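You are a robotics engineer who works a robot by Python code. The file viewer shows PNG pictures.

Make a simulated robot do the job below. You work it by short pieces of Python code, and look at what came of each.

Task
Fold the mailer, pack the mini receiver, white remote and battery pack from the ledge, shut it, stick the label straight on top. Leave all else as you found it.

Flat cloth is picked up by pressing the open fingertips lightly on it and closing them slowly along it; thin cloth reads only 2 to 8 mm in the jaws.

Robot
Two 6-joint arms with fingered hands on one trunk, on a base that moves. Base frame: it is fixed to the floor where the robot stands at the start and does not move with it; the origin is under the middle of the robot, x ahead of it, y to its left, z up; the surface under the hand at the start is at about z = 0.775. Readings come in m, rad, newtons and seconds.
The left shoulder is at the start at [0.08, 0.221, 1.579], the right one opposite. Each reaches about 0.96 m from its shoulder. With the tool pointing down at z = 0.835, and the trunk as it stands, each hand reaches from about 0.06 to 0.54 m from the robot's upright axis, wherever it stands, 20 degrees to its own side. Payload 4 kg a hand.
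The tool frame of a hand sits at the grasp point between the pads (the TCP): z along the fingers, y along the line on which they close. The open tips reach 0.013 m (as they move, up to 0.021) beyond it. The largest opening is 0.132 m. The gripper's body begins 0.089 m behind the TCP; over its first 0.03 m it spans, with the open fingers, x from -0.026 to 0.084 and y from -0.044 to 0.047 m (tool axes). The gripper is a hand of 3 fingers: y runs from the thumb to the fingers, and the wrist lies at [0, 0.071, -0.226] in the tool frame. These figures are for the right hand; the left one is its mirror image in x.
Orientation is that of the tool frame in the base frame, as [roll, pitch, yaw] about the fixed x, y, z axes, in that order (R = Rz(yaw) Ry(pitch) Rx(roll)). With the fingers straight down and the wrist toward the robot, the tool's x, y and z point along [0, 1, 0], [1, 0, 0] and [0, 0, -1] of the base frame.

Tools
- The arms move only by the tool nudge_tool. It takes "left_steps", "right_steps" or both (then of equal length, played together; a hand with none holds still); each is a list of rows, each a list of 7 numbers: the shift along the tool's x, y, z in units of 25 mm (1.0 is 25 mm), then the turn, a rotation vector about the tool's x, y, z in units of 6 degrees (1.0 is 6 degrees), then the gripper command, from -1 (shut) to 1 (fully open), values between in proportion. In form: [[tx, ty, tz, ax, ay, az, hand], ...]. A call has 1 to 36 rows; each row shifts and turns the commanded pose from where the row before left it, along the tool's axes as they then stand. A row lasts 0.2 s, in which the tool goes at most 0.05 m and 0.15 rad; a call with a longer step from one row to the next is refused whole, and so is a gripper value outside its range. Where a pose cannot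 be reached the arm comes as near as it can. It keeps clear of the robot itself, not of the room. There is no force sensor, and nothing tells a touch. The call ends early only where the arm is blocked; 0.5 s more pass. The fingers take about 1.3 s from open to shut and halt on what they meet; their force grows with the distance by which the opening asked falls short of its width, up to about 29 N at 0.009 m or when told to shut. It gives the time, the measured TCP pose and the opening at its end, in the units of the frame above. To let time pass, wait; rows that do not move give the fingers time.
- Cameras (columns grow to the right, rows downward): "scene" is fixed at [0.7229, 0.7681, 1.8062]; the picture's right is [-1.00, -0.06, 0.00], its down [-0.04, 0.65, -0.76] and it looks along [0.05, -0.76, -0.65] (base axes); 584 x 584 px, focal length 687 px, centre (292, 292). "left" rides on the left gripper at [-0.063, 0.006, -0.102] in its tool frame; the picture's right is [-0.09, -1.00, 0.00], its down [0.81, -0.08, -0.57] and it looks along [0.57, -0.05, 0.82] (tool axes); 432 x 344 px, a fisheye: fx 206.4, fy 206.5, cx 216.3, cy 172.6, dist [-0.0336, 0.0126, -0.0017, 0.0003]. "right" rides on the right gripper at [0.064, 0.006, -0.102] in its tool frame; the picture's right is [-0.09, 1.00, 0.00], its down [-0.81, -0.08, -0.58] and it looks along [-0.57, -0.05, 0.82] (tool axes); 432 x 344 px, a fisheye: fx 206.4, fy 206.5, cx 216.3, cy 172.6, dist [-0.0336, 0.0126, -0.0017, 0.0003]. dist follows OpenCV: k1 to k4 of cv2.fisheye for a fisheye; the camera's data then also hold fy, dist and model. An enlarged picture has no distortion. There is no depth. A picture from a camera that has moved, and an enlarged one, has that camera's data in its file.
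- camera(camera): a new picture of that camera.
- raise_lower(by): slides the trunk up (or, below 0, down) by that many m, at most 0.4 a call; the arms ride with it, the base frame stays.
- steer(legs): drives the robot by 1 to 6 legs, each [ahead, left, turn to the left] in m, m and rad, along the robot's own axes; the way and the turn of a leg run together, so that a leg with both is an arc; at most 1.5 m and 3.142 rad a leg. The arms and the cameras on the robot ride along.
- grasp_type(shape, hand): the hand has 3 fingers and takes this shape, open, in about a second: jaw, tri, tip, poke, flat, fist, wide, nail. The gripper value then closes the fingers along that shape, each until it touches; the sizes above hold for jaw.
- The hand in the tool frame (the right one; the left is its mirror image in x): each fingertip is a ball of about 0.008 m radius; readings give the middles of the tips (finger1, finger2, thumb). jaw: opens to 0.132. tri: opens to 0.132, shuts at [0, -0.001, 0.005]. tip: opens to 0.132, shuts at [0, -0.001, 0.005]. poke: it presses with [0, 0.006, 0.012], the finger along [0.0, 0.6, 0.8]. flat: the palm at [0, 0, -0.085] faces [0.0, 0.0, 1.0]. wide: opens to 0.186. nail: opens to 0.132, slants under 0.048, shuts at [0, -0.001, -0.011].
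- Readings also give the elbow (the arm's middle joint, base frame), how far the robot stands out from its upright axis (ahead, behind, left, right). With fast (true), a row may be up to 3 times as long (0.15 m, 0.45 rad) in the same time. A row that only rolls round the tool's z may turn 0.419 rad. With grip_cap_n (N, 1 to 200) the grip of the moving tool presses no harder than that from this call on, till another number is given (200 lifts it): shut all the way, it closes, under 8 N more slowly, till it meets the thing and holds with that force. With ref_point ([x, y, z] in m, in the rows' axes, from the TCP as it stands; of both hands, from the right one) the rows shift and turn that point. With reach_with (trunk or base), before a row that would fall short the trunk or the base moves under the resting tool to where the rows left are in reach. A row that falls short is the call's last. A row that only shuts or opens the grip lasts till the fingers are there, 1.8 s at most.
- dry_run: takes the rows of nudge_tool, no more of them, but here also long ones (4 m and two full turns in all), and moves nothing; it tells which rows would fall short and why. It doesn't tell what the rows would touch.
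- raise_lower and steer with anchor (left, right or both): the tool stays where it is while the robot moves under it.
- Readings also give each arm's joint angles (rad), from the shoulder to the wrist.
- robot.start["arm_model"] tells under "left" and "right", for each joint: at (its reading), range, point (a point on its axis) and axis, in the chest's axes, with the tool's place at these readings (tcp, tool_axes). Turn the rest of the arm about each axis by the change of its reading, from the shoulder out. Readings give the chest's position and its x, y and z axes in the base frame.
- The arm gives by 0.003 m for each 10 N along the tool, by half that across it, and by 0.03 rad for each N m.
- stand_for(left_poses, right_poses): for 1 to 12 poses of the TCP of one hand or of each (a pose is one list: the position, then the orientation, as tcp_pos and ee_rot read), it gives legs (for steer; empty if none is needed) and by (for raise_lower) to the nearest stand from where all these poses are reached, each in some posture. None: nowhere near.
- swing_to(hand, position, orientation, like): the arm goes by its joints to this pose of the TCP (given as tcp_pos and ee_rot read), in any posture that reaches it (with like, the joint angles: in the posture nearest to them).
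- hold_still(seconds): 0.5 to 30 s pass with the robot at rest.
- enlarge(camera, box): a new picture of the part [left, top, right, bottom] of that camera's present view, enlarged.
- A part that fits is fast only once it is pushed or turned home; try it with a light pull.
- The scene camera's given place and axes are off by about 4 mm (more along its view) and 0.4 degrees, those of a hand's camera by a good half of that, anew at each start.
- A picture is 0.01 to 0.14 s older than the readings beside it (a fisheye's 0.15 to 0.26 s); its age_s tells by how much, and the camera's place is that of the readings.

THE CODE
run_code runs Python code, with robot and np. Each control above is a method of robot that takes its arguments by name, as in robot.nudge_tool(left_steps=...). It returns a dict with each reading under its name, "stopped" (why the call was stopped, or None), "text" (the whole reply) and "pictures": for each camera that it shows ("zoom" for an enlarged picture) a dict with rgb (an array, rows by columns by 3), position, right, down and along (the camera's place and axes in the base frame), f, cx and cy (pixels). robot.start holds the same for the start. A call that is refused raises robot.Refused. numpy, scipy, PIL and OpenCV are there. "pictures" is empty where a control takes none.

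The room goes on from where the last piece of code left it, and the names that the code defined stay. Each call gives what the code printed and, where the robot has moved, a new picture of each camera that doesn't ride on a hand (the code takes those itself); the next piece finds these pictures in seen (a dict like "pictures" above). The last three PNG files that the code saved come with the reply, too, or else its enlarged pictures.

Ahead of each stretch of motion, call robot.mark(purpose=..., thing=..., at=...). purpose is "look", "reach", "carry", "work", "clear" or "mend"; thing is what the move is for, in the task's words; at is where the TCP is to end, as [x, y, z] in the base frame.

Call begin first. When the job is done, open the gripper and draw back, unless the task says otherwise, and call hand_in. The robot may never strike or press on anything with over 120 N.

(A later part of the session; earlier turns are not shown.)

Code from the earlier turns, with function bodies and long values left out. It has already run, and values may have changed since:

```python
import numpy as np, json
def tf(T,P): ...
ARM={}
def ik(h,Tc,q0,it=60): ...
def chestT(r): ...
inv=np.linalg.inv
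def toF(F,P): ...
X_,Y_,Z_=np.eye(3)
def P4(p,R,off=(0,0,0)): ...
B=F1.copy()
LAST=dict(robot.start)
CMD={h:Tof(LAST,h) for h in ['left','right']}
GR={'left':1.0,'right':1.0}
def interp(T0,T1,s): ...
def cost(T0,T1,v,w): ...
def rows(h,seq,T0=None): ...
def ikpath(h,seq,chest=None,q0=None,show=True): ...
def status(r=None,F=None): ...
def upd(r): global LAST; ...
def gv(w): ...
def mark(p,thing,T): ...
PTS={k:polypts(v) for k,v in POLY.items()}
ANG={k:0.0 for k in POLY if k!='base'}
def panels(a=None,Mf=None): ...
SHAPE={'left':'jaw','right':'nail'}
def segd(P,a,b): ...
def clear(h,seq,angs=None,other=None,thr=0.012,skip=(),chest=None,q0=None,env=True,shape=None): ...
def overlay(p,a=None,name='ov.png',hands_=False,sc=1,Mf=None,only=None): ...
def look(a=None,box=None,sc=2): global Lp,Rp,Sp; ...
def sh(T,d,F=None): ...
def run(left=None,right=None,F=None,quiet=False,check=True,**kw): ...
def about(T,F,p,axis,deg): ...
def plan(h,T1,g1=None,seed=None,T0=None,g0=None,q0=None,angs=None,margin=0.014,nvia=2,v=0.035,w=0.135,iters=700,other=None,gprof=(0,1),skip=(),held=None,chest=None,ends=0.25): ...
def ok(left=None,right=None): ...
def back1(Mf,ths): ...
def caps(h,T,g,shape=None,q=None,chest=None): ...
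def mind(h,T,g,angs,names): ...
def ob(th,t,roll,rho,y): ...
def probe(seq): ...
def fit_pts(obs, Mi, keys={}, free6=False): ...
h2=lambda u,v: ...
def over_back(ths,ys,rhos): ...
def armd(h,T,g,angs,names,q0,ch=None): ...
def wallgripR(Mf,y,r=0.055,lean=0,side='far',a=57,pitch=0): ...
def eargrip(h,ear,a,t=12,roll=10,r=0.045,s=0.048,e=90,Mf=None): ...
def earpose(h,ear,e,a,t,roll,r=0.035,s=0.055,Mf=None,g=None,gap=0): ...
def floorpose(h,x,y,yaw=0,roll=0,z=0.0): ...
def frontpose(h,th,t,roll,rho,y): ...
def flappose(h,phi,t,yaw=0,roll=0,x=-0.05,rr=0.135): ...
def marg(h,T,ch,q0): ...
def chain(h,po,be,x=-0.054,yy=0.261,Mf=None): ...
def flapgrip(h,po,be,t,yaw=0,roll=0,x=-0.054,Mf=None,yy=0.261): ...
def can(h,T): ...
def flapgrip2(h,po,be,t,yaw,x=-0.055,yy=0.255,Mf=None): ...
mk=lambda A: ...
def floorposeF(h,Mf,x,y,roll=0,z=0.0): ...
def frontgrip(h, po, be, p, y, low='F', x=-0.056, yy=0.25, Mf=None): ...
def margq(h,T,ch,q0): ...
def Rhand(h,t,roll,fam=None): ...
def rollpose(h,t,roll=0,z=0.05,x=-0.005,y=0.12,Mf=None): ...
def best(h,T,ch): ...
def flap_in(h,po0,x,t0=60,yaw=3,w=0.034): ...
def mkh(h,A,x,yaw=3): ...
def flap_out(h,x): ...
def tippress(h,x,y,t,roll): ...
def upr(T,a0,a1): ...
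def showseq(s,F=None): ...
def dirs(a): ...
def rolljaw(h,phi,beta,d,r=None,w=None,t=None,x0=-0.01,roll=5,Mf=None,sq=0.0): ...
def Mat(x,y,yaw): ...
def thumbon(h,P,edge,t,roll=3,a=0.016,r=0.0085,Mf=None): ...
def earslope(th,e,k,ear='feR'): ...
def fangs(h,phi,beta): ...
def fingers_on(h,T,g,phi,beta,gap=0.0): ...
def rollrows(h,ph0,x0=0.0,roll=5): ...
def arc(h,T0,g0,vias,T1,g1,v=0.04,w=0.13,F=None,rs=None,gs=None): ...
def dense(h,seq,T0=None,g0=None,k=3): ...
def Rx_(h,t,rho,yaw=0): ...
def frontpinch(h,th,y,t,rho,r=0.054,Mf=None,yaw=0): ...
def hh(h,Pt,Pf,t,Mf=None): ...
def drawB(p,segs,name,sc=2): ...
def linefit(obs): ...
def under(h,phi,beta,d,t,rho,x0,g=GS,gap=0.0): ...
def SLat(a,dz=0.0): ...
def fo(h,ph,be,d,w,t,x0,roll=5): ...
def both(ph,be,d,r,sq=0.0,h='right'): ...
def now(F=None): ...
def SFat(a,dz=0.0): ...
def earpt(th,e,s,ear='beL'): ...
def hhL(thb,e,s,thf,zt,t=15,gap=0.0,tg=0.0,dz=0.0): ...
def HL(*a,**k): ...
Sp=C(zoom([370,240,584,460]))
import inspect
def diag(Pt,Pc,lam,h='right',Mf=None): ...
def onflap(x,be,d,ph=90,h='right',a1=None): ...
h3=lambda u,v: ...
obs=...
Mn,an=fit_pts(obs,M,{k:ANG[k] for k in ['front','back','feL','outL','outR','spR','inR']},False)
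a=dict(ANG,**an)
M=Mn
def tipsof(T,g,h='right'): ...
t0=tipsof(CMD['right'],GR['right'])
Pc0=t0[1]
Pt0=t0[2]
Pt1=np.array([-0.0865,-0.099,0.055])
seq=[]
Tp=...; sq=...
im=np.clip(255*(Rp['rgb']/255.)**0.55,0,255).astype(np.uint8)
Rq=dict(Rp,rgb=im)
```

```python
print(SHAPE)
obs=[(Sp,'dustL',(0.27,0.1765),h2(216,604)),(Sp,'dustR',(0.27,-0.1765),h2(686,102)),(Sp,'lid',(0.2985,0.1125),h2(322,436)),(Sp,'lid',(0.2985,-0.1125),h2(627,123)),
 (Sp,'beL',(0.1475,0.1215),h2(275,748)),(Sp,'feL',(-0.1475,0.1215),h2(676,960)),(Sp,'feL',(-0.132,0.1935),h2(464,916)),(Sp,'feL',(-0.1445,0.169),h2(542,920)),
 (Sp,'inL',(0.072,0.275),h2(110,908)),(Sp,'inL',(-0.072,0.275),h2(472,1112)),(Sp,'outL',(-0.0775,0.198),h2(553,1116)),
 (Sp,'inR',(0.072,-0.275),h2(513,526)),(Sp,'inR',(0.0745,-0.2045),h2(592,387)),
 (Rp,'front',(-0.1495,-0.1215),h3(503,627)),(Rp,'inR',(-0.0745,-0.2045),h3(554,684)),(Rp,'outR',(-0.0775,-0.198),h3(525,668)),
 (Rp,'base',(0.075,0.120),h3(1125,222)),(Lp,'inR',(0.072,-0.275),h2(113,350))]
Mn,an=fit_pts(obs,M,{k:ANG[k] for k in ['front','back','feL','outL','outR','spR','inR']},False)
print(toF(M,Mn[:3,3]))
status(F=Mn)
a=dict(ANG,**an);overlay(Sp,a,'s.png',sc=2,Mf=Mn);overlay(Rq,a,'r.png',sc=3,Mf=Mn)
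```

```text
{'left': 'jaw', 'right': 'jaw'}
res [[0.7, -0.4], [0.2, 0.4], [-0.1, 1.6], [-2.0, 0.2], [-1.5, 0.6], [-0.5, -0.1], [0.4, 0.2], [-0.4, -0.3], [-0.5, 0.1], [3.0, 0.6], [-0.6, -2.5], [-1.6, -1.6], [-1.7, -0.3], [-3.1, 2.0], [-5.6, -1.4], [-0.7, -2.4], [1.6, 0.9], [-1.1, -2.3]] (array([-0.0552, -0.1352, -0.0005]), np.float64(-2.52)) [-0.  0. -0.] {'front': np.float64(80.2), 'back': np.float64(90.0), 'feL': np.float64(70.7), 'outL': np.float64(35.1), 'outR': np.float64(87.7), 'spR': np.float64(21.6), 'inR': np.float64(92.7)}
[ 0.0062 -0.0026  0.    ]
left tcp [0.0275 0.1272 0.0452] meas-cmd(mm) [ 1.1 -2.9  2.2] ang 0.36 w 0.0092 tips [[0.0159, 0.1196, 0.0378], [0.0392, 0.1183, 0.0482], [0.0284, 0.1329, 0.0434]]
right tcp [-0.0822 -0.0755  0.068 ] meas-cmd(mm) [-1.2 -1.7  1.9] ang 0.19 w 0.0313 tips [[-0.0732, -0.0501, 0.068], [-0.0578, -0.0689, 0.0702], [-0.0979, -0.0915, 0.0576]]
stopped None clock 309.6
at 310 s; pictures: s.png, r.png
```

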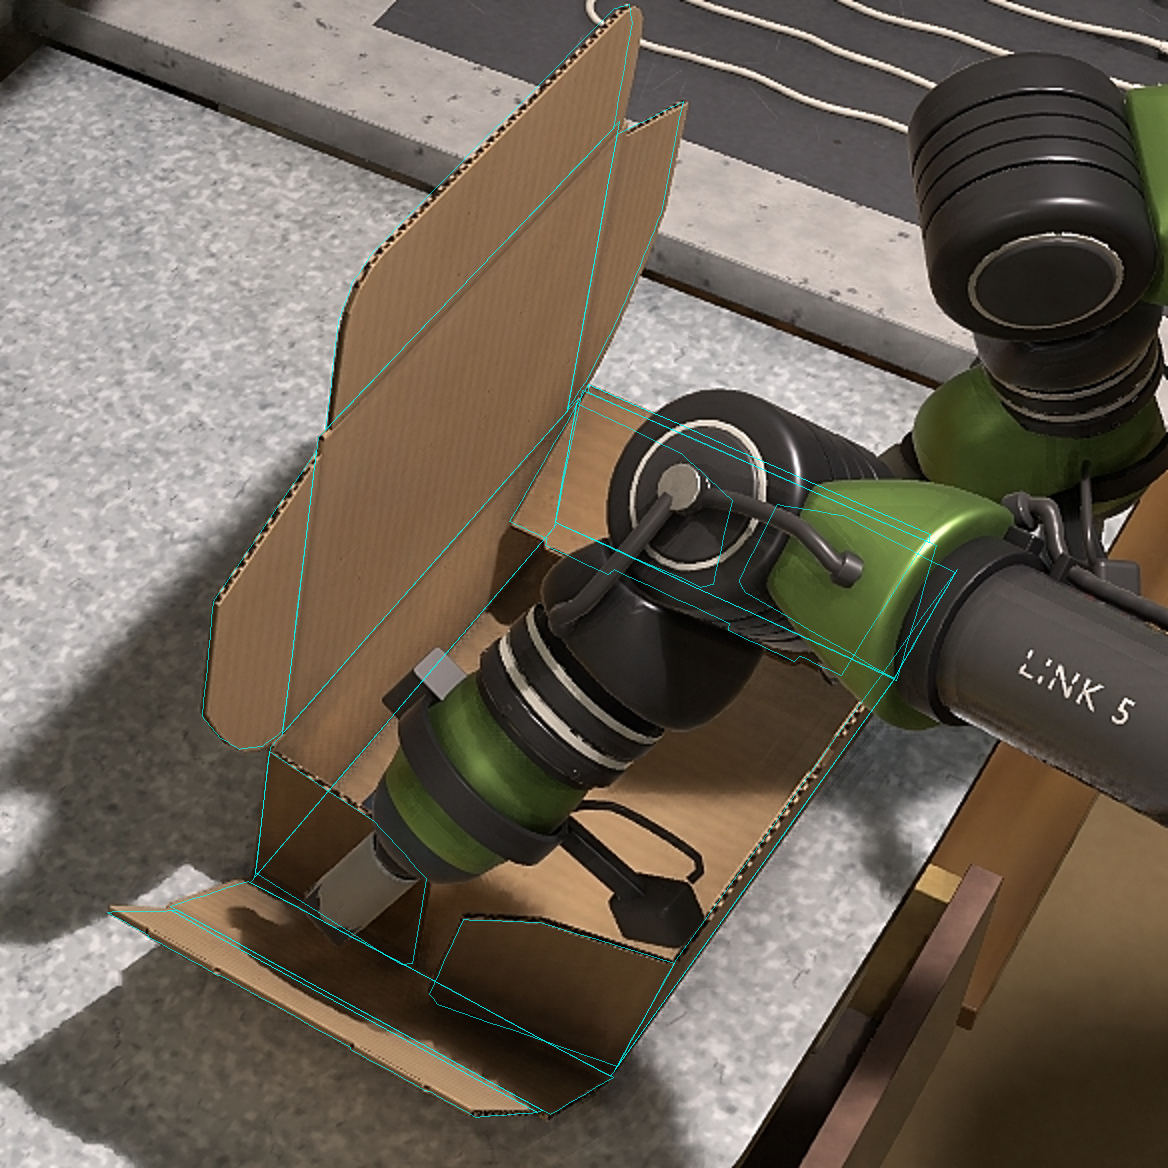

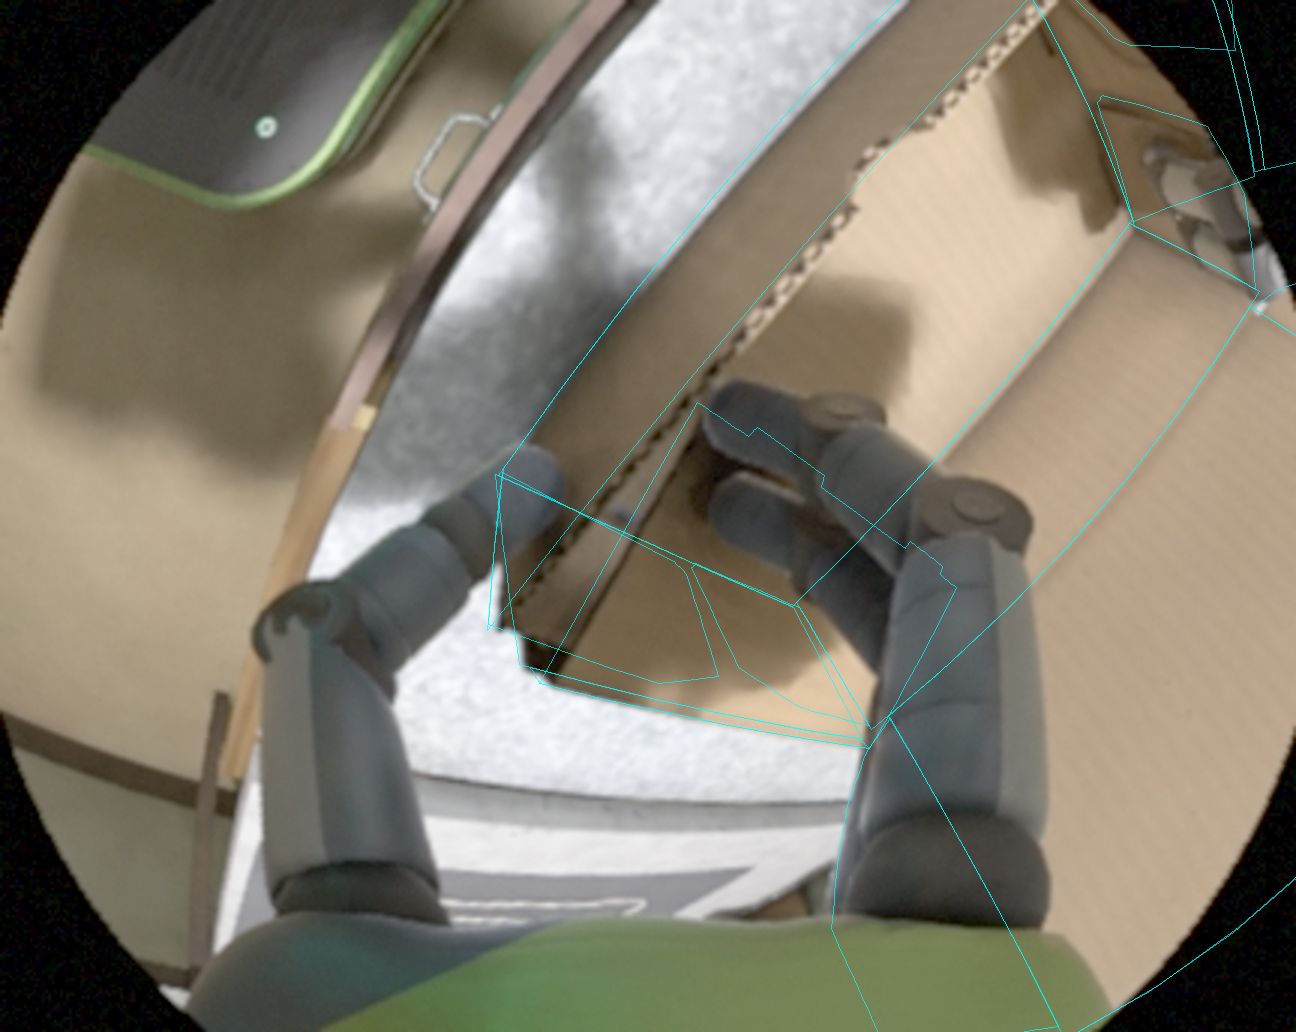

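```python
M=Mn;ANG.update(an);ANG.update(front=81,spR=38,inR=76.3,beL=84)
def tipsyz(shape,w):
    if shape=='wide':
        y=w/2+0.008;z=0.005 if y<0.074 else -0.090+np.sqrt(0.1069**2-(y-0.025)**2)
        y2=w/2+0.0095;z2=0.0043 if y2<0.0755 else -0.090+np.sqrt(0.1055**2-(y2-0.030)**2)
        return (y,z),(-y2,z2)
    z=0.005 if shape!='nail' else np.interp(w,[0.048,0.085],[-0.0115,0.005])
    return (w/2+0.008,z),(-w/2-0.0095,z-0.0007)
src=inspect.getsource(caps).replace("w=(g+1)/2*0.132;","w=(g+1)/2*(0.186 if shape=='wide' else 0.132);")
exec(src);CAPS_SRC=src
gw=lambda w:2*w/0.186-1
def span(w,t,yc,zc,rho=0,yaw=0,xc=0.0):
    ft,tt=tipsyz('wide',w);return M@P4([xc,yc,zc],Rx_('left',t,rho,yaw),[0,-0.00075,ft[1]]),gw(w)
def dists(h,T,g,angs,shape,names,thr=0.02):
    PT=panels(angs);o={}
    for i,(n,a,b,r) in enumerate(caps(h,T,g,shape)):
        tag=n+('' if i>7 else 'AB'[i//4])
        for k in names:
            d=segd(tf(PT[k],PTS[k]),a,b).min()-r
            if d<thr: o[tag+'-'+k]=int(round(d*1000))
    return dict(sorted(o.items(),key=lambda kv:kv[1]))
ch=chestT(LAST);print(toF(B,ch[:3,3]))
nm=['front','back','lid','dustL','outL','inL','beL','feL']
for t in (45,55,65):
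    for w,wa,yc in ((0.186,78,0.130),(0.160,90,0.122)):
        T,g=span(w,t,yc,0.045)
        a=dict(ANG,front=wa,back=wa,beL=80,feL=75)
        print(t,w,[marg('left',T,sh(ch,[0,0,dz]),[-0.3,0.1,0,1.0,-0.6,-1.2,0.3]) for dz in (0,-0.05,-0.1)],dists('left',T,g,a,'wide',nm,0.012))
```

```text
[-0.536  -0.1336  0.7443]
45 0.186 ['X76', '0.01(J6)', 'X59'] {'strap-inL': -7, 'f2B-beL': 0, 'ftipB-back': 0, 'ftipB-beL': 0, 'f2B-back': 1, 'f2B-dustL': 6, 'ftipB-dustL': 7, 'ttip-front': 8, 'ttip-feL': 8, 'palm2-inL': 9, 'f2B-lid': 11, 'ftipB-lid': 11, 't2-front': 11, 't2-feL': 11}
45 0.16 ['X52', 'X9', 'X68'] {'f2B-back': -6, 'f2B-beL': -6, 'ftipB-back': -5, 'ftipB-beL': -4, 'f2B-dustL': 0, 'strap-inL': 0, 'ttip-front': 3, 'ttip-feL': 3, 'f2B-lid': 5, 'ftipB-dustL': 5, 't2-front': 5, 't2-feL': 5, 'ftipA-back': 7, 'ftipA-beL': 7, 'ftipB-lid': 7, 'f1B-dustL': 8, 'f2A-back': 11, 'f2A-beL': 11}
55 0.186 ['X150', 'X18', 'X51'] {'palm2-inL': -12, 'neck-inL': -5, 'palm-inL': -4, 'ftipB-back': 2, 'ftipB-beL': 2, 'f2B-beL': 3, 'f2B-back': 4, 'strap-inL': 4, 'f1A-inL': 6, 'f2B-dustL': 7, 'ttip-feL': 8, 'ftipB-dustL': 9, 'ttip-front': 9, 'f1A-outL': 11}
55 0.16 ['X136', '0.05(J4)', 'X59'] {'palm2-inL': -7, 'ftipB-back': -3, 'ftipB-beL': -3, 'f2B-back': -2, 'f2B-beL': -2, 'palm-inL': 0, 'strap-inL': 1, 'neck-inL': 2, 'ttip-front': 3, 'ttip-feL': 3, 'f2B-dustL': 4, 'ftipA-back': 6, 'ftipA-beL': 6, 'ftipB-dustL': 7, 't2-front': 8, 't2-feL': 8, 'f2B-lid': 9, 'ftipB-lid': 9, 'f1A-inL': 10, 'f2A-back': 11, 'f2A-beL': 11, 'f1B-dustL': 12}
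65 0.186 ['X216', 'X110', 'X28'] {'palm2-inL': -33, 'palm-inL': -20, 'neck-inL': -13, 'f1A-inL': -6, 'f1A-outL': 3, 'ftipB-back': 3, 'ftipB-beL': 3, 't1-inL': 5, 'f2A-outL': 6, 'f2B-beL': 6, 'f2B-back': 7, 'ttip-front': 9, 'ttip-feL': 9, 'f2A-inL': 10, 'f2B-dustL': 10, 'ftipB-dustL': 11}
65 0.16 ['X207', 'X99', 'X37'] {'palm2-inL': -29, 'palm-inL': -19, 'neck-inL': -9, 'f1A-inL': -4, 'ftipB-back': -1, 'ftipB-beL': -1, 'f2B-back': 1, 'f2B-beL': 1, 'ttip-front': 3, 'ttip-feL': 3, 'ftipA-back': 5, 'ftipA-beL': 5, 'f1A-outL': 6, 'f2B-dustL': 7, 't1-inL': 7, 'f2A-outL': 9, 'ftipB-dustL': 9, 't2-front': 9, 't2-feL': 9, 'f2A-back': 11, 'f2A-beL': 11, 'ftipB-lid': 11}
at 310 s; pictures: none, as the robot has not moved
```

```python
def marg2(h,T,ch,seeds):
    best=None
    for q0 in seeds:
        q,e=ik(h,inv(ch)@T,q0,120);rng=ARM[h]['rng'];m=np.minimum(q-rng[:,0],rng[:,1]-q);m[2]=9
        sc=m.min() if e<2e-3 else -e
        if best is None or sc>best[0]: best=(sc,m.argmin()+1,q)
    return best
sdL=[[-0.6,0.1,0,0.8,-0.6,-1.6,0.3],[-0.6,0.4,0,1.0,-1.0,-1.6,0.0]]
qR=LAST['right_joint angles']
RS=[both(90,110,.05,.051)[0],both(90,135,.048,.044)[0],both(90,172,.045,.031)[0]]
for dx,dy,dz in [(0,0,-0.03),(0,0,-0.05),(0,0,-0.07),(0.03,0,-0.03),(0.05,0,0),(0.05,0,-0.03),(0.05,0,-0.06),(0,0.05,-0.05),(0,0.05,-0.08),(0.03,0.05,-0.05),(0.03,0.08,-0.06)]:
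    c=sh(ch,[dx,dy,dz]);o=[]
    for t in (35,45,55):
        m=min([marg2('left',span(w,t,yc,0.045)[0],c,sdL)[:2] for w,yc in ((0.186,0.145),(0.16,0.122))]);o.append('%.2f(J%d)'%m)
    print((dx,dy,dz),o,['%.2f(J%d)'%marg2('right',T,c,[[-0.4,0.09,0,1.34,-0.5,-1.65,-1.0]])[:2] for T in RS])
print(LAST['text'][-900:])
```

```text
(0, 0, -0.03) ['0.01(J6)', '0.07(J6)', '-0.08(J4)'] ['0.38(J6)', '0.32(J6)', '0.32(J6)']
(0, 0, -0.05) ['-0.02(J6)', '-0.01(J6)', '-0.03(J4)'] ['0.33(J6)', '0.27(J6)', '0.27(J6)']
(0, 0, -0.07) ['-0.04(J6)', '-0.03(J6)', '-0.02(J6)'] ['0.27(J6)', '0.22(J6)', '0.23(J6)']
(0.03, 0, -0.03) ['-0.01(J6)', '-0.01(J6)', '-0.01(J4)'] ['0.36(J6)', '0.29(J6)', '0.29(J6)']
(0.05, 0, 0) ['0.04(J6)', '0.07(J6)', '-0.05(J4)'] ['0.43(J6)', '0.35(J6)', '0.34(J6)']
(0.05, 0, -0.03) ['-0.02(J6)', '-0.02(J6)', '-0.00(J6)'] ['0.35(J6)', '0.27(J6)', '0.27(J6)']
(0.05, 0, -0.06) ['-0.05(J6)', '-0.05(J6)', '-0.04(J6)'] ['0.27(J6)', '0.20(J6)', '0.20(J6)']
(0, 0.05, -0.05) ['-0.01(J6)', '0.01(J6)', '-0.01(J4)'] ['0.37(J6)', '0.32(J6)', '0.33(J6)']
(0, 0.05, -0.08) ['-0.04(J6)', '-0.03(J6)', '-0.02(J6)'] ['0.29(J6)', '0.25(J6)', '0.26(J6)']
(0.03, 0.05, -0.05) ['-0.02(J6)', '-0.01(J6)', '-0.00(J6)'] ['0.36(J6)', '0.30(J6)', '0.31(J6)']
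(0.03, 0.08, -0.06) ['-0.02(J6)', '-0.01(J6)', '-0.00(J6)'] ['0.36(J6)', '0.32(J6)', '0.33(J6)']
782, -0.0937, 0.8192]
left_ee_rot: [2.999, -0.436, -0.666]
left_gripper_width: 0.0092
left_shape: jaw
left_fingertips: [[-0.0131, 0.0081, 0.0032], [0.0125, 0.0075, 0.0036], [-0.0004, -0.0059, 0.001]]
left_joint angles: [-0.342, -0.033, 0.0, 1.386, -0.703, -1.166, -0.997]
left_elbow: [0.2716, 0.1922, 1.1415]
right_tcp_pos: [0.3746, -0.2018, 0.842]
right_ee_rot: [2.87, 0.099, 1.745]
right_gripper_width: 0.0313
right_shape: jaw
right_fingertips: [[0.0121, 0.0235, 0.0053], [-0.0122, 0.0217, 0.005], [0.0003, -0.0243, 0.004]]
right_joint angles: [-0.517, -0.063, 0.0, 1.555, -0.183, -1.89, -0.206]
right_elbow: [0.0391, -0.1642, 1.1422]
trunk travel left (down, up): [-0.771, 0.069]
robot x, y, heading: [0.0707, 0.0639, -0.549]
stands out: [0.537, 0.29, 0.313, 0.318]
chest position: [0.074, 0.0653, 1.5188]
chest axes: [[0.8537, -0.5208, -0.0012], [0.5208, 0.8537, -0.0001], [0.0011, -0.0005, 1.0]]
at 310 s; pictures: none, as the robot has not moved
```

```python
t0=tipsof(CMD['right'],GR['right']);print(t0)
zf=0.0685
WP=[([-0.105,-0.093,0.055],[-0.054,-0.065,zf],-6),
    ([-0.109,-0.105,0.055],[-0.052,-0.065,zf],-6),
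    ([-0.108,-0.118,0.055],[-0.050,-0.065,zf],-6),
    ([-0.101,-0.130,0.055],[-0.048,-0.065,zf],-5),
    ([-0.089,-0.137,0.055],[-0.046,-0.065,zf],-5),
    ([-0.076,-0.139,0.055],[-0.043,-0.065,zf],-5),
    ([-0.063,-0.138,0.055],[-0.038,-0.065,zf],-5),
    ([-0.050,-0.136,0.055],[-0.031,-0.065,zf],-5),
    ([-0.040,-0.1335,0.055],[-0.026,-0.065,zf],-5),
    ([-0.035,-0.1315,0.055],[-0.023,-0.066,zf],-5)]
seq=[];A=[]
for Pt,Pc_,lam in WP:
    T,g=diag(Pt,Pc_,lam);seq.append((T,g));A.append(dict(ANG,front=78))
    print(round((g+1)*66,1),tipsof(T,g)[0].round(3),{k:round(v*1000) for k,v in mind('right',T,g,A[-1],['front','outR','inR','feR']).items()})
clear('right',seq,A,other=(CMD['left'],GR['left']),thr=0.03,skip=('outR','spR','inR','feR','beR','front'))
print(np.linalg.norm(np.array(rows('right',seq))[:,3:6],axis=1).round(2))
x0=-0.035
print(tipsof(*both(90,113,.052,.054)))
for t in (40,43,46):
  for rho,yaw in ((3,3),(5,3),(0,0)):
    print(t,rho,yaw,[['%.2f(J%d)'%marg2('left',span(w,t,yc,zc,rho,yaw)[0],sh(ch,[0,0,dz]),sdL)[:2] for w,yc,zc in ((0.186,0.165,0.068),(0.16,0.122,0.042))] for dz in (0,-0.02,-0.04)])
```

```text
[[-0.0711 -0.0477  0.0667]
 [-0.0546 -0.065   0.0691]
 [-0.0978 -0.0913  0.055 ]]
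41.0 [-0.069 -0.047  0.066] {'front': 8, 'outR': 35, 'inR': 2, 'feR': 24, 'table': 45}
52.4 [-0.069 -0.048  0.066] {'front': 12, 'outR': 30, 'inR': 2, 'feR': 18, 'table': 45}
61.3 [-0.068 -0.05   0.066] {'front': 11, 'outR': 24, 'inR': 5, 'feR': 12, 'table': 46}
66.6 [-0.068 -0.052  0.066] {'front': 7, 'outR': 16, 'inR': 5, 'feR': 7, 'table': 46}
66.6 [-0.068 -0.056  0.066] {'front': 8, 'outR': 7, 'inR': 5, 'feR': 8, 'table': 46}
63.8 [-0.066 -0.058  0.066] {'front': 13, 'outR': 4, 'inR': 5, 'feR': 10, 'table': 46}
59.9 [-0.061 -0.061  0.066] {'front': 21, 'outR': 4, 'inR': 4, 'feR': 9, 'table': 46}
56.3 [-0.055 -0.062  0.066] {'front': 27, 'outR': 1, 'inR': 2, 'feR': 8, 'table': 46}
52.7 [-0.05  -0.064  0.066] {'front': 32, 'outR': -1, 'inR': 2, 'feR': 6, 'table': 45}
49.4 [-0.047 -0.066  0.066] {'front': 35, 'outR': -3, 'inR': 1, 'feR': 4, 'table': 45}
right 10 rows; max err 0.0000 margins [1.35 1.13 1.07 2.38 0.05 1.93] maxstep 0.17 q_end [-0.41  0.01  0.    1.46 -0.48 -1.64 -1.07]
  wrist-other wrist 27@1
[0.85 0.8  1.06 1.34 1.39 1.19 0.93 0.73 0.66 0.29]
[[-0.047  -0.0645  0.0635]
 [-0.023  -0.0645  0.0656]
 [-0.0341 -0.1311  0.0537]]
40 3 3 [['0.10(J6)', '0.20(J6)'], ['0.01(J6)', '0.10(J6)'], ['-0.02(J6)', '0.02(J6)']]
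40 5 3 [['0.10(J6)', '0.20(J6)'], ['0.02(J6)', '0.11(J6)'], ['-0.02(J6)', '0.03(J6)']]
40 0 0 [['0.13(J6)', '-0.01(J4)'], ['0.00(J6)', '0.11(J6)'], ['-0.03(J6)', '0.00(J6)']]
43 3 3 [['0.12(J6)', '0.20(J4)'], ['0.02(J6)', '0.11(J6)'], ['-0.02(J6)', '0.03(J6)']]
43 5 3 [['0.12(J6)', '0.23(J6)'], ['0.03(J6)', '0.12(J6)'], ['-0.01(J6)', '0.04(J6)']]
43 0 0 [['-0.00(J4)', '-0.04(J4)'], ['0.02(J6)', '0.14(J6)'], ['-0.02(J6)', '0.02(J6)']]
46 3 3 [['0.16(J6)', '-0.02(J4)'], ['0.04(J6)', '0.14(J6)'], ['-0.02(J6)', '0.04(J6)']]
46 5 3 [['0.15(J6)', '0.14(J4)'], ['0.04(J6)', '0.14(J6)'], ['-0.01(J6)', '0.05(J6)']]
46 0 0 [['-0.03(J4)', '-0.07(J4)'], ['0.06(J6)', '-0.01(J4)'], ['-0.02(J6)', '0.04(J6)']]
at 310 s; pictures: none, as the robot has not moved
```

```python
s=seq[:6]
Tp=seq[5][0]
for T,g in seq[6:]:
    s+=[(interp(Tp,T,0.5),g),(T,g)];Tp=T
s[-1]=(sh(s[-1][0],[0,-0.001,0],M),s[-1][1])
mark('mend','mailer right side wall',s[-1][0])
run(right=s,F=M,grip_cap_n=7)
ANG.update(front=78,outR=90)
look(ANG,[330,230,560,460])
im=np.clip(255*(Rp['rgb']/255.)**0.55,0,255).astype(np.uint8);Rq=dict(Rp,rgb=im);overlay(Rq,ANG,'r.png',sc=3)
```

```text
left tcp [0.0276 0.1273 0.0451] meas-cmd(mm) [ 1.2 -2.9  2.1] ang 0.36 w 0.0091 tips [[0.017, 0.119, 0.038], [0.0393, 0.1184, 0.0481], [0.0285, 0.1329, 0.0433]]
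right tcp [-0.0351 -0.1015  0.0679] meas-cmd(mm) [ 0.3 -1.7  2. ] ang 0.37 w 0.0492 tips [[-0.0466, -0.0667, 0.0683], [-0.0228, -0.0692, 0.0701], [-0.0346, -0.1325, 0.0583]]
stopped None clock 312.8
chest tilt [-0.0014 -0.0001]
at 313 s; pictures: scene, s.png, l.png, r.png
```

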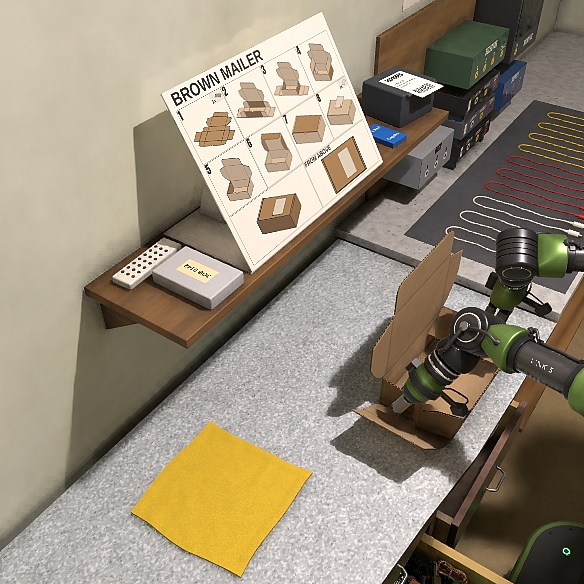

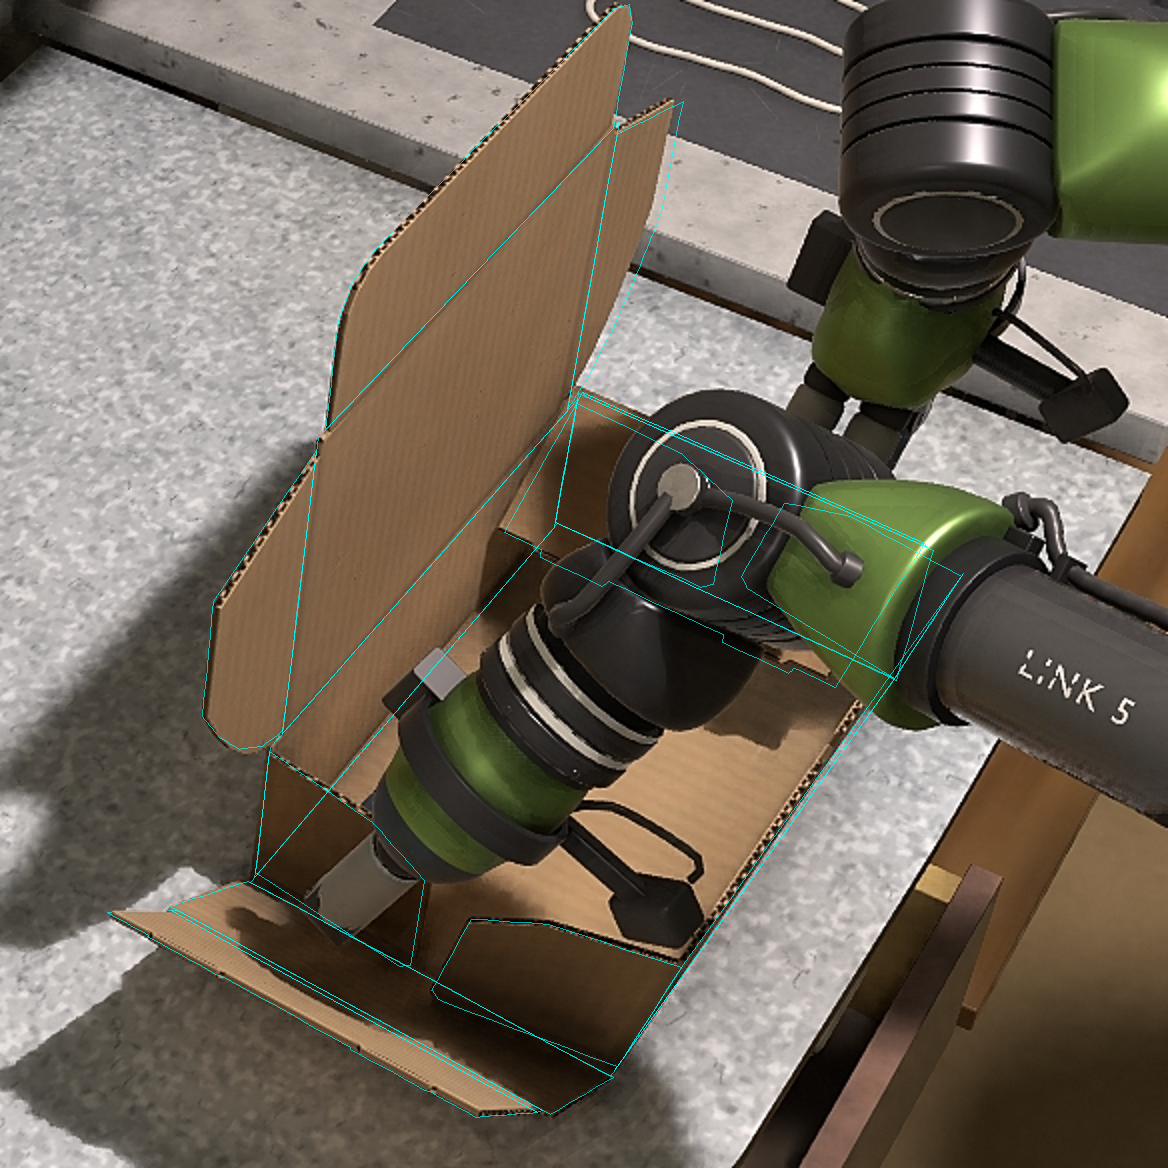

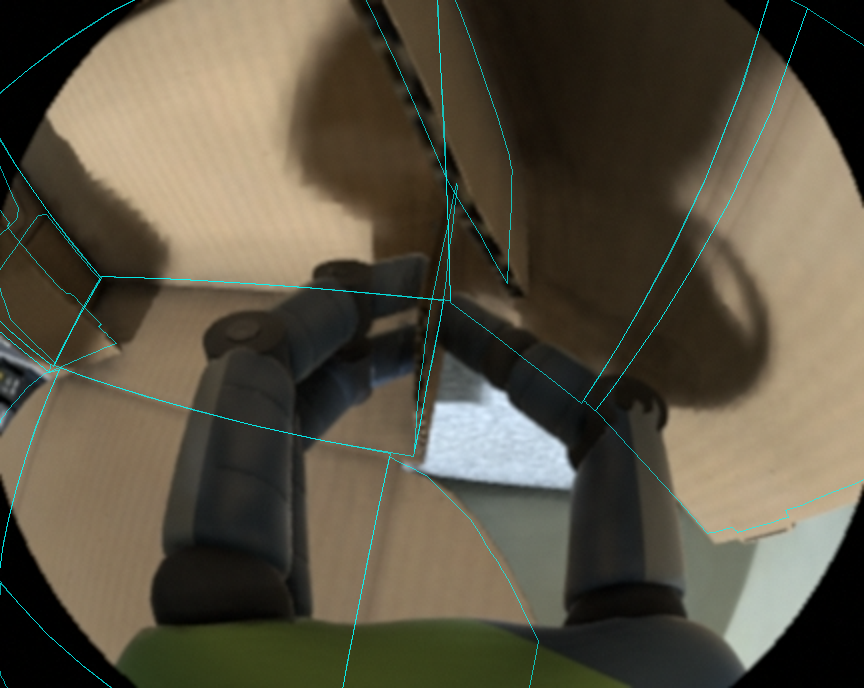

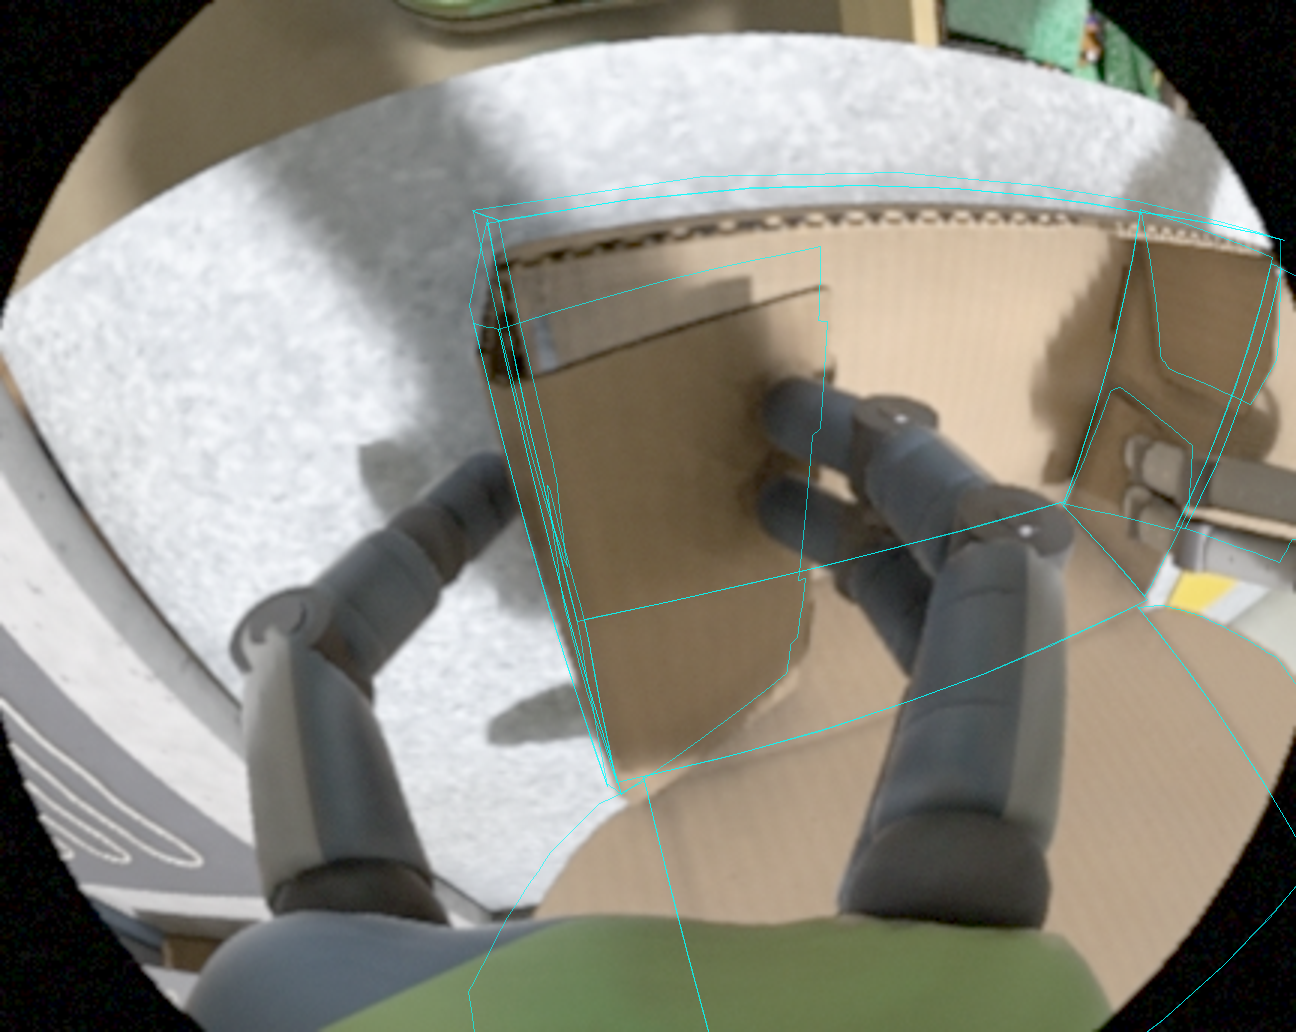

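```python
obs=[(Sp,'dustL',(0.27,0.1765),h2(218,606)),(Sp,'dustR',(0.27,-0.1765),h2(672,100)),(Sp,'lid',(0.2985,0.1125),h2(322,436)),(Sp,'lid',(0.2985,-0.1125),h2(617,121)),
 (Sp,'beL',(0.1475,0.1215),h2(275,750)),(Sp,'feL',(-0.1475,0.1215),h2(681,961)),(Sp,'feL',(-0.132,0.1935),h2(471,919)),(Sp,'feL',(-0.1445,0.169),h2(549,922)),
 (Sp,'inL',(0.072,0.275),h2(113,912)),(Sp,'inL',(-0.072,0.275),h2(479,1111)),(Sp,'outL',(-0.0775,0.198),h2(559,1114)),
 (Sp,'inR',(0.072,-0.275),h2(501,528)),(Sp,'inR',(0.0745,-0.2045),h2(579,387)),
 (Rp,'front',(-0.1495,-0.1215),h3(497,263)),(Rp,'inR',(-0.0745,-0.2045),h3(520,381)),(Rp,'inR',(-0.072,-0.275),h3(826,288)),(Rp,'outR',(-0.0775,-0.198),h3(484,372)),
 (Rp,'base',(0.075,0.120),h3(1060,502)),(Lp,'inR',(0.072,-0.275),h2(120,352))]
Mn,an=fit_pts(obs,M,{k:ANG[k] for k in ['front','back','feL','outL','outR','spR','inR']},False)
print(toF(M,Mn[:3,3]));M=Mn;ANG.update(an)
status(F=M)
A78=dict(ANG,back=78,beL=80)
Tpre,gpre=span(0.186,43,0.168,0.068,5,3)
for w in (0.13,0.15,0.17,0.186): print(w,dists('left',Tpre,gw(w),A78,'wide',nm,0.016))
for yc,zc in ((0.155,0.058),(0.142,0.049),(0.132,0.043),(0.127,0.041)):
    T,g=span(0.186,43,yc,zc,5,3);print(yc,zc,dists('left',T,g,A78,'wide',nm,0.010))
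    ft,tt=tipsyz('wide',0.186);print('    ',toF(M,tf(T,[[-0.012,*ft],[0.012,*ft],[0,*tt]])).round(3).tolist())
```

```text
res [[0.9, 0.8], [-0.1, -0.3], [-0.1, 3.2], [-2.6, 0.2], [-3.7, 0.1], [0.3, -0.9], [-0.4, 0.0], [-0.3, -0.2], [-2.6, 0.1], [1.3, 0.2], [-3.3, -3.6], [-5.8, -1.6], [-6.7, 0.7], [-9.6, -0.4], [-8.4, -2.4], [-0.4, -3.7], [0.1, -8.3], [0.6, 1.1], [1.1, 0.7]] (array([-0.0506, -0.1356, -0.0005]), np.float64(-1.29)) [-0.  0.  0.] {'front': np.float64(77.2), 'back': np.float64(90.8), 'feL': np.float64(68.3), 'outL': np.float64(35.0), 'outR': np.float64(90.8), 'spR': np.float64(27.5), 'inR': np.float64(82.6)}
[ 0.0046 -0.0002  0.    ]
left tcp [0.0257 0.1269 0.0451] meas-cmd(mm) [ 1.1 -2.9  2.1] ang 0.36 w 0.0091 tips [[0.0149, 0.1188, 0.038], [0.0373, 0.1178, 0.0481], [0.0267, 0.1325, 0.0433]]
right tcp [-0.0419 -0.1005  0.0679] meas-cmd(mm) [ 0.2 -1.7  2. ] ang 0.37 w 0.0492 tips [[-0.0526, -0.0654, 0.0683], [-0.0288, -0.0684, 0.0701], [-0.042, -0.1315, 0.0583]]
stopped None clock 312.8
0.13 {'ftipA-outL': 10, 'f1A-inL': 11, 'f2A-inL': 11, 'ftipA-inL': 12, 'palm-inL': 12, 'f2A-outL': 14, 'ttip-feL': 14, 'nailA-outL': 15, 'ttip-outL': 16}
0.15 {'f1A-inL': 11, 'f2A-inL': 11, 'palm-inL': 12, 'ftipA-outL': 13, 'ftipA-inL': 13, 'nailB-dustL': 13, 'ftipB-dustL': 14}
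0.17 {'ftipB-dustL': 10, 'f1A-inL': 12, 'f2A-inL': 12, 'palm-inL': 12, 'ftipA-inL': 15, 'nailB-dustL': 15}
0.186 {'ftipB-dustL': 11, 'f1A-inL': 12, 'palm-inL': 12, 'f2A-inL': 13, 'f2B-dustL': 14}
0.155 0.058 {'ftipB-dustL': 8, 'palm-inL': 8, 'f2B-dustL': 9}
     [[0.101, 0.152, 0.075], [0.101, 0.169, 0.059], [-0.101, 0.149, 0.048]]
0.142 0.049 {'strap-inL': 5, 'f2B-dustL': 7, 'ftipB-dustL': 7}
     [[0.101, 0.139, 0.066], [0.101, 0.156, 0.05], [-0.101, 0.136, 0.039]]
0.132 0.043 {'strap-inL': -6, 'ftipB-back': 4, 'ftipB-beL': 4, 'f2B-dustL': 5, 'f2B-beL': 5, 'ftipB-dustL': 5, 'f2B-back': 7, 'ttip-front': 7, 'ttip-feL': 7, 't2-feL': 8, 't2-front': 9}
     [[0.101, 0.129, 0.06], [0.101, 0.146, 0.044], [-0.101, 0.126, 0.033]]
0.127 0.041 {'strap-inL': -7, 'ftipB-back': 0, 'ftipB-beL': 0, 'f2B-beL': 1, 'f2B-back': 2, 'f2B-dustL': 4, 't2-front': 4, 't2-feL': 4, 'ttip-front': 4, 'ttip-feL': 4, 'ftipB-dustL': 5, 'ftipB-lid': 10}
     [[0.101, 0.124, 0.058], [0.101, 0.141, 0.042], [-0.101, 0.121, 0.031]]
at 313 s; pictures: none, as the robot has not moved
```

```python
Tc=CMD['left']
rel=[(sh(upr(Tc,90,86),[0,0,0.002],M),-1),(sh(upr(Tc,90,82),[0,0,0.002],M),gv(0.004)),(sh(upr(Tc,90,79),[0,0.002,0.004],M),gv(0.02)),(sh(upr(Tc,90,79),[0,0.003,0.016],M),gv(0.034))]
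Tpre,gpre=span(0.186,41,0.168,0.068,3,3)
Q,_=ikpath('left',rel)
qb=marg2('left',Tpre,chestT(LAST),sdL)[2]
A79=dict(ANG,back=79,beL=79)
sL=plan('left',Tpre,1.0,seed=qb,T0=rel[-1][0],g0=rel[-1][1],q0=Q[-1],angs=A79,margin=0.014,nvia=3,gprof=(0.45,1),iters=900)
clear('left',dense('left',sL,*rel[-1]),A79,other=(CMD['right'],GR['right']),q0=Q[-1])
print([toF(M,T[:3,3]).round(3).tolist() for T,g in sL])
print(ok(rel+sL))
```

```text
left 4 rows; max err 0.0000 margins [1.55 1.16 1.1  2.2  0.66 1.78] maxstep 0.07 q_end [-0.29  0.08  0.    1.37 -0.59 -1.35 -1.23]
plan left len 0.471 viol 0.0000 lim 0.000 mind [14, 28, 42, 45, 46, 45, 38, 29, 22, 19, 16, 24, 36, 44, 44, 39, 30, 29, 28, 28, 28, 28, 23, 14, 9, 8]
left 66 rows; max err 0.0000 margins [1.56 1.09 0.43 2.3  0.07 1.78] maxstep 0.05 q_end [ 0.19  0.44  0.    0.65  0.44 -1.9  -0.48]
  ftip-outL 7@65; f2-inL 8@64; ftip-spL 9@64; ftip-inL 9@64; f1-inL 9@62; f2-spL 9@65; f2-outL 11@65; ftip-beL 12@1
[[0.035, 0.144, 0.092], [0.035, 0.156, 0.118], [0.035, 0.166, 0.145], [0.036, 0.175, 0.17], [0.045, 0.181, 0.19], [0.064, 0.184, 0.199], [0.089, 0.189, 0.202], [0.114, 0.196, 0.201], [0.133, 0.204, 0.199], [0.145, 0.211, 0.196], [0.15, 0.216, 0.191], [0.152, 0.219, 0.184], [0.149, 0.221, 0.176], [0.144, 0.222, 0.168], [0.136, 0.222, 0.158], [0.125, 0.22, 0.148], [0.112, 0.218, 0.137], [0.095, 0.213, 0.125], [0.073, 0.206, 0.11], [0.048, 0.192, 0.092], [0.025, 0.176, 0.074], [0.002, 0.158, 0.057]]
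['every row is in reach']
True
at 313 s; pictures: scene
```

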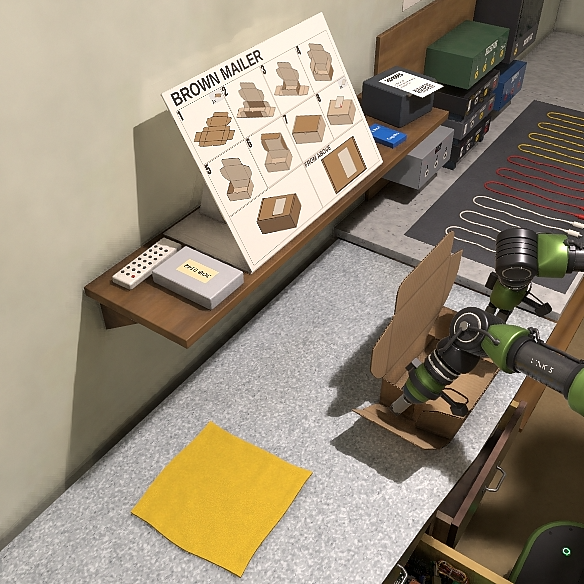

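```python
sL=arc('left',rel[-1][0],rel[-1][1],[[0.024,0.143,0.092],[0.008,0.155,0.098],[0.002,0.162,0.082]],Tpre,1.0,v=0.03,w=0.135,rs=[0.08,0.5,0.88],gs=[gv(0.034),gv(0.04),gv(0.09)])
clear('left',dense('left',sL,*rel[-1]),A79,other=(CMD['right'],GR['right']),q0=Q[-1])
print([toF(M,T[:3,3]).round(3).tolist() for T,g in sL],[round(g,2) for T,g in sL])
print(ok(rel+sL))
```

```text
left 45 rows; max err 0.0015 margins [1.59 1.22 0.43 2.29 0.   1.76] maxstep 0.07 q_end [ 0.19  0.44  0.    0.65  0.44 -1.9  -0.48]
  ftip-outL 7@44; f2-inL 9@44; ftip-spL 9@44; f2-spL 9@44; ftip-inL 10@44; f1-inL 11@44; f2-outL 11@44
[[0.027, 0.141, 0.088], [0.021, 0.145, 0.095], [0.018, 0.147, 0.097], [0.016, 0.149, 0.098], [0.013, 0.151, 0.099], [0.011, 0.152, 0.099], [0.009, 0.154, 0.099], [0.007, 0.156, 0.097], [0.006, 0.157, 0.096], [0.005, 0.159, 0.094], [0.004, 0.16, 0.091], [0.003, 0.161, 0.088], [0.002, 0.162, 0.083], [0.001, 0.162, 0.074], [0.002, 0.158, 0.057]] [-0.48, -0.47, -0.45, -0.44, -0.43, -0.41, -0.4, -0.33, -0.22, -0.1, 0.01, 0.14, 0.32, 0.56, 1.0]
['left hand would fall short: row 16 (row 16: joint 5 at its end (1 is at the shoulder); short by 0.002 m and 0.122 rad; another posture of the arm reaches the last pose; with reach_with the robot looks for a place from which the rows are in reach)']
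False
at 313 s; pictures: scene
```

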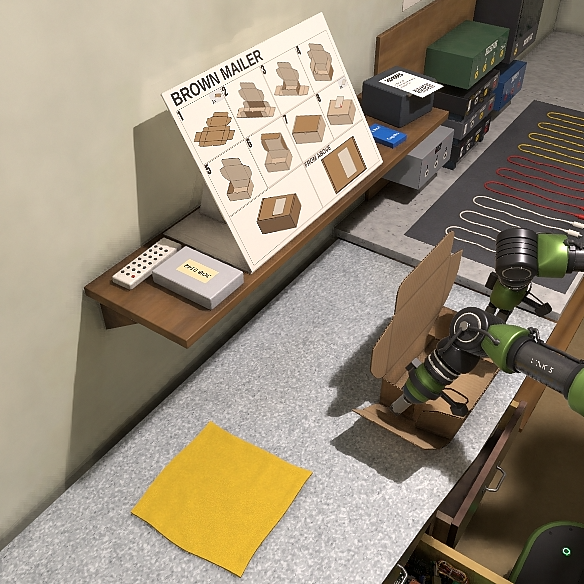

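```python
def bump(seq,axis,deg,F=None,p=1.0):
    F=M if F is None else F;n=len(seq);o=[]
    for i,(T,g) in enumerate(seq):
        u=((i+1)/n)**p;o.append((about(T,F,toF(F,T[:3,3]),axis,deg*np.sin(np.pi*u)),g))
    return o
sL0=arc('left',rel[-1][0],rel[-1][1],[[0.024,0.143,0.094],[0.008,0.155,0.100],[0.002,0.162,0.082]],Tpre,1.0,v=0.028,w=0.12,rs=[0.08,0.5,0.88],gs=[gv(0.034),gv(0.04),gv(0.09)])
for dg in (8,12):
    sL=bump(sL0,-Y_,dg,p=1.5)
    clear('left',dense('left',sL,*rel[-1]),A79,other=(CMD['right'],GR['right']),q0=Q[-1])
    print(np.linalg.norm(np.array(rows('left',rel+sL))[:,3:6],axis=1).round(2))
    print(ok(rel+sL))
```

```text
left 48 rows; max err 0.0000 margins [1.59 1.22 0.43 2.29 0.03 1.76] maxstep 0.09 q_end [ 0.19  0.44  0.    0.65  0.44 -1.9  -0.48]
  ftip-outL 7@47; f2-inL 9@47; ftip-spL 9@47; f2-spL 9@47; ftip-inL 10@47; f1-inL 11@47; f2-outL 11@47
[0.67 0.67 0.5  0.   0.86 1.08 1.07 1.06 1.05 1.05 1.06 1.07 1.08 1.11 1.14 1.18 1.23 1.28 1.32 1.26]
['every row is in reach']
True
left 48 rows; max err 0.0000 margins [1.59 1.22 0.43 2.29 0.05 1.76] maxstep 0.10 q_end [ 0.19  0.44  0.    0.65  0.44 -1.9  -0.48]
  ftip-outL 7@47; f2-inL 9@47; ftip-spL 9@47; f2-spL 9@47; ftip-inL 10@47; f1-inL 11@47; f2-outL 11@47
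[0.67 0.67 0.5  0.   0.85 1.06 1.04 1.03 1.03 1.03 1.03 1.05 1.07 1.1  1.15 1.22 1.29 1.37 1.44 1.4 ]
['every row is in reach']
True
at 313 s; pictures: scene
```

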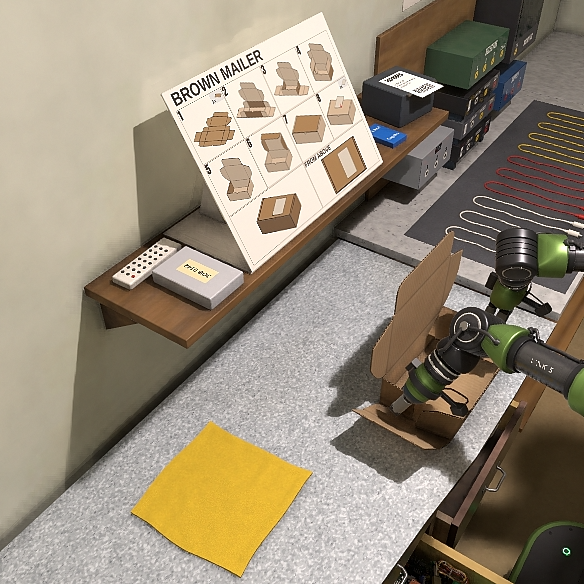

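```python
sL=bump(sL0,-Y_,10,p=1.5)
mark('reach','mailer front and back walls',span(0.186,41,0.127,0.038,3,3)[0])
run(left=rel+sL,F=M,grip_cap_n=18)
ANG.update(back=79,beL=79)
look(ANG,[320,220,560,460])
```

```text
left tcp [0.0024 0.1568 0.0586] meas-cmd(mm) [ 0.5 -1.5  1.7] ang 0.18 w 0.131 tips [[0.0762, 0.149, 0.066], [0.0765, 0.1667, 0.0514], [-0.0714, 0.151, 0.052]]
right tcp [-0.042  -0.1002  0.0674] meas-cmd(mm) [ 0.1 -1.5  1.5] ang 0.26 w 0.0483 tips [[-0.0528, -0.0663, 0.0678], [-0.0289, -0.0682, 0.0697], [-0.0428, -0.1294, 0.0573]]
stopped None clock 317.6
chest tilt [-0.0023 -0.0004]
at 318 s; pictures: scene, s.png, l.png, r.png
```

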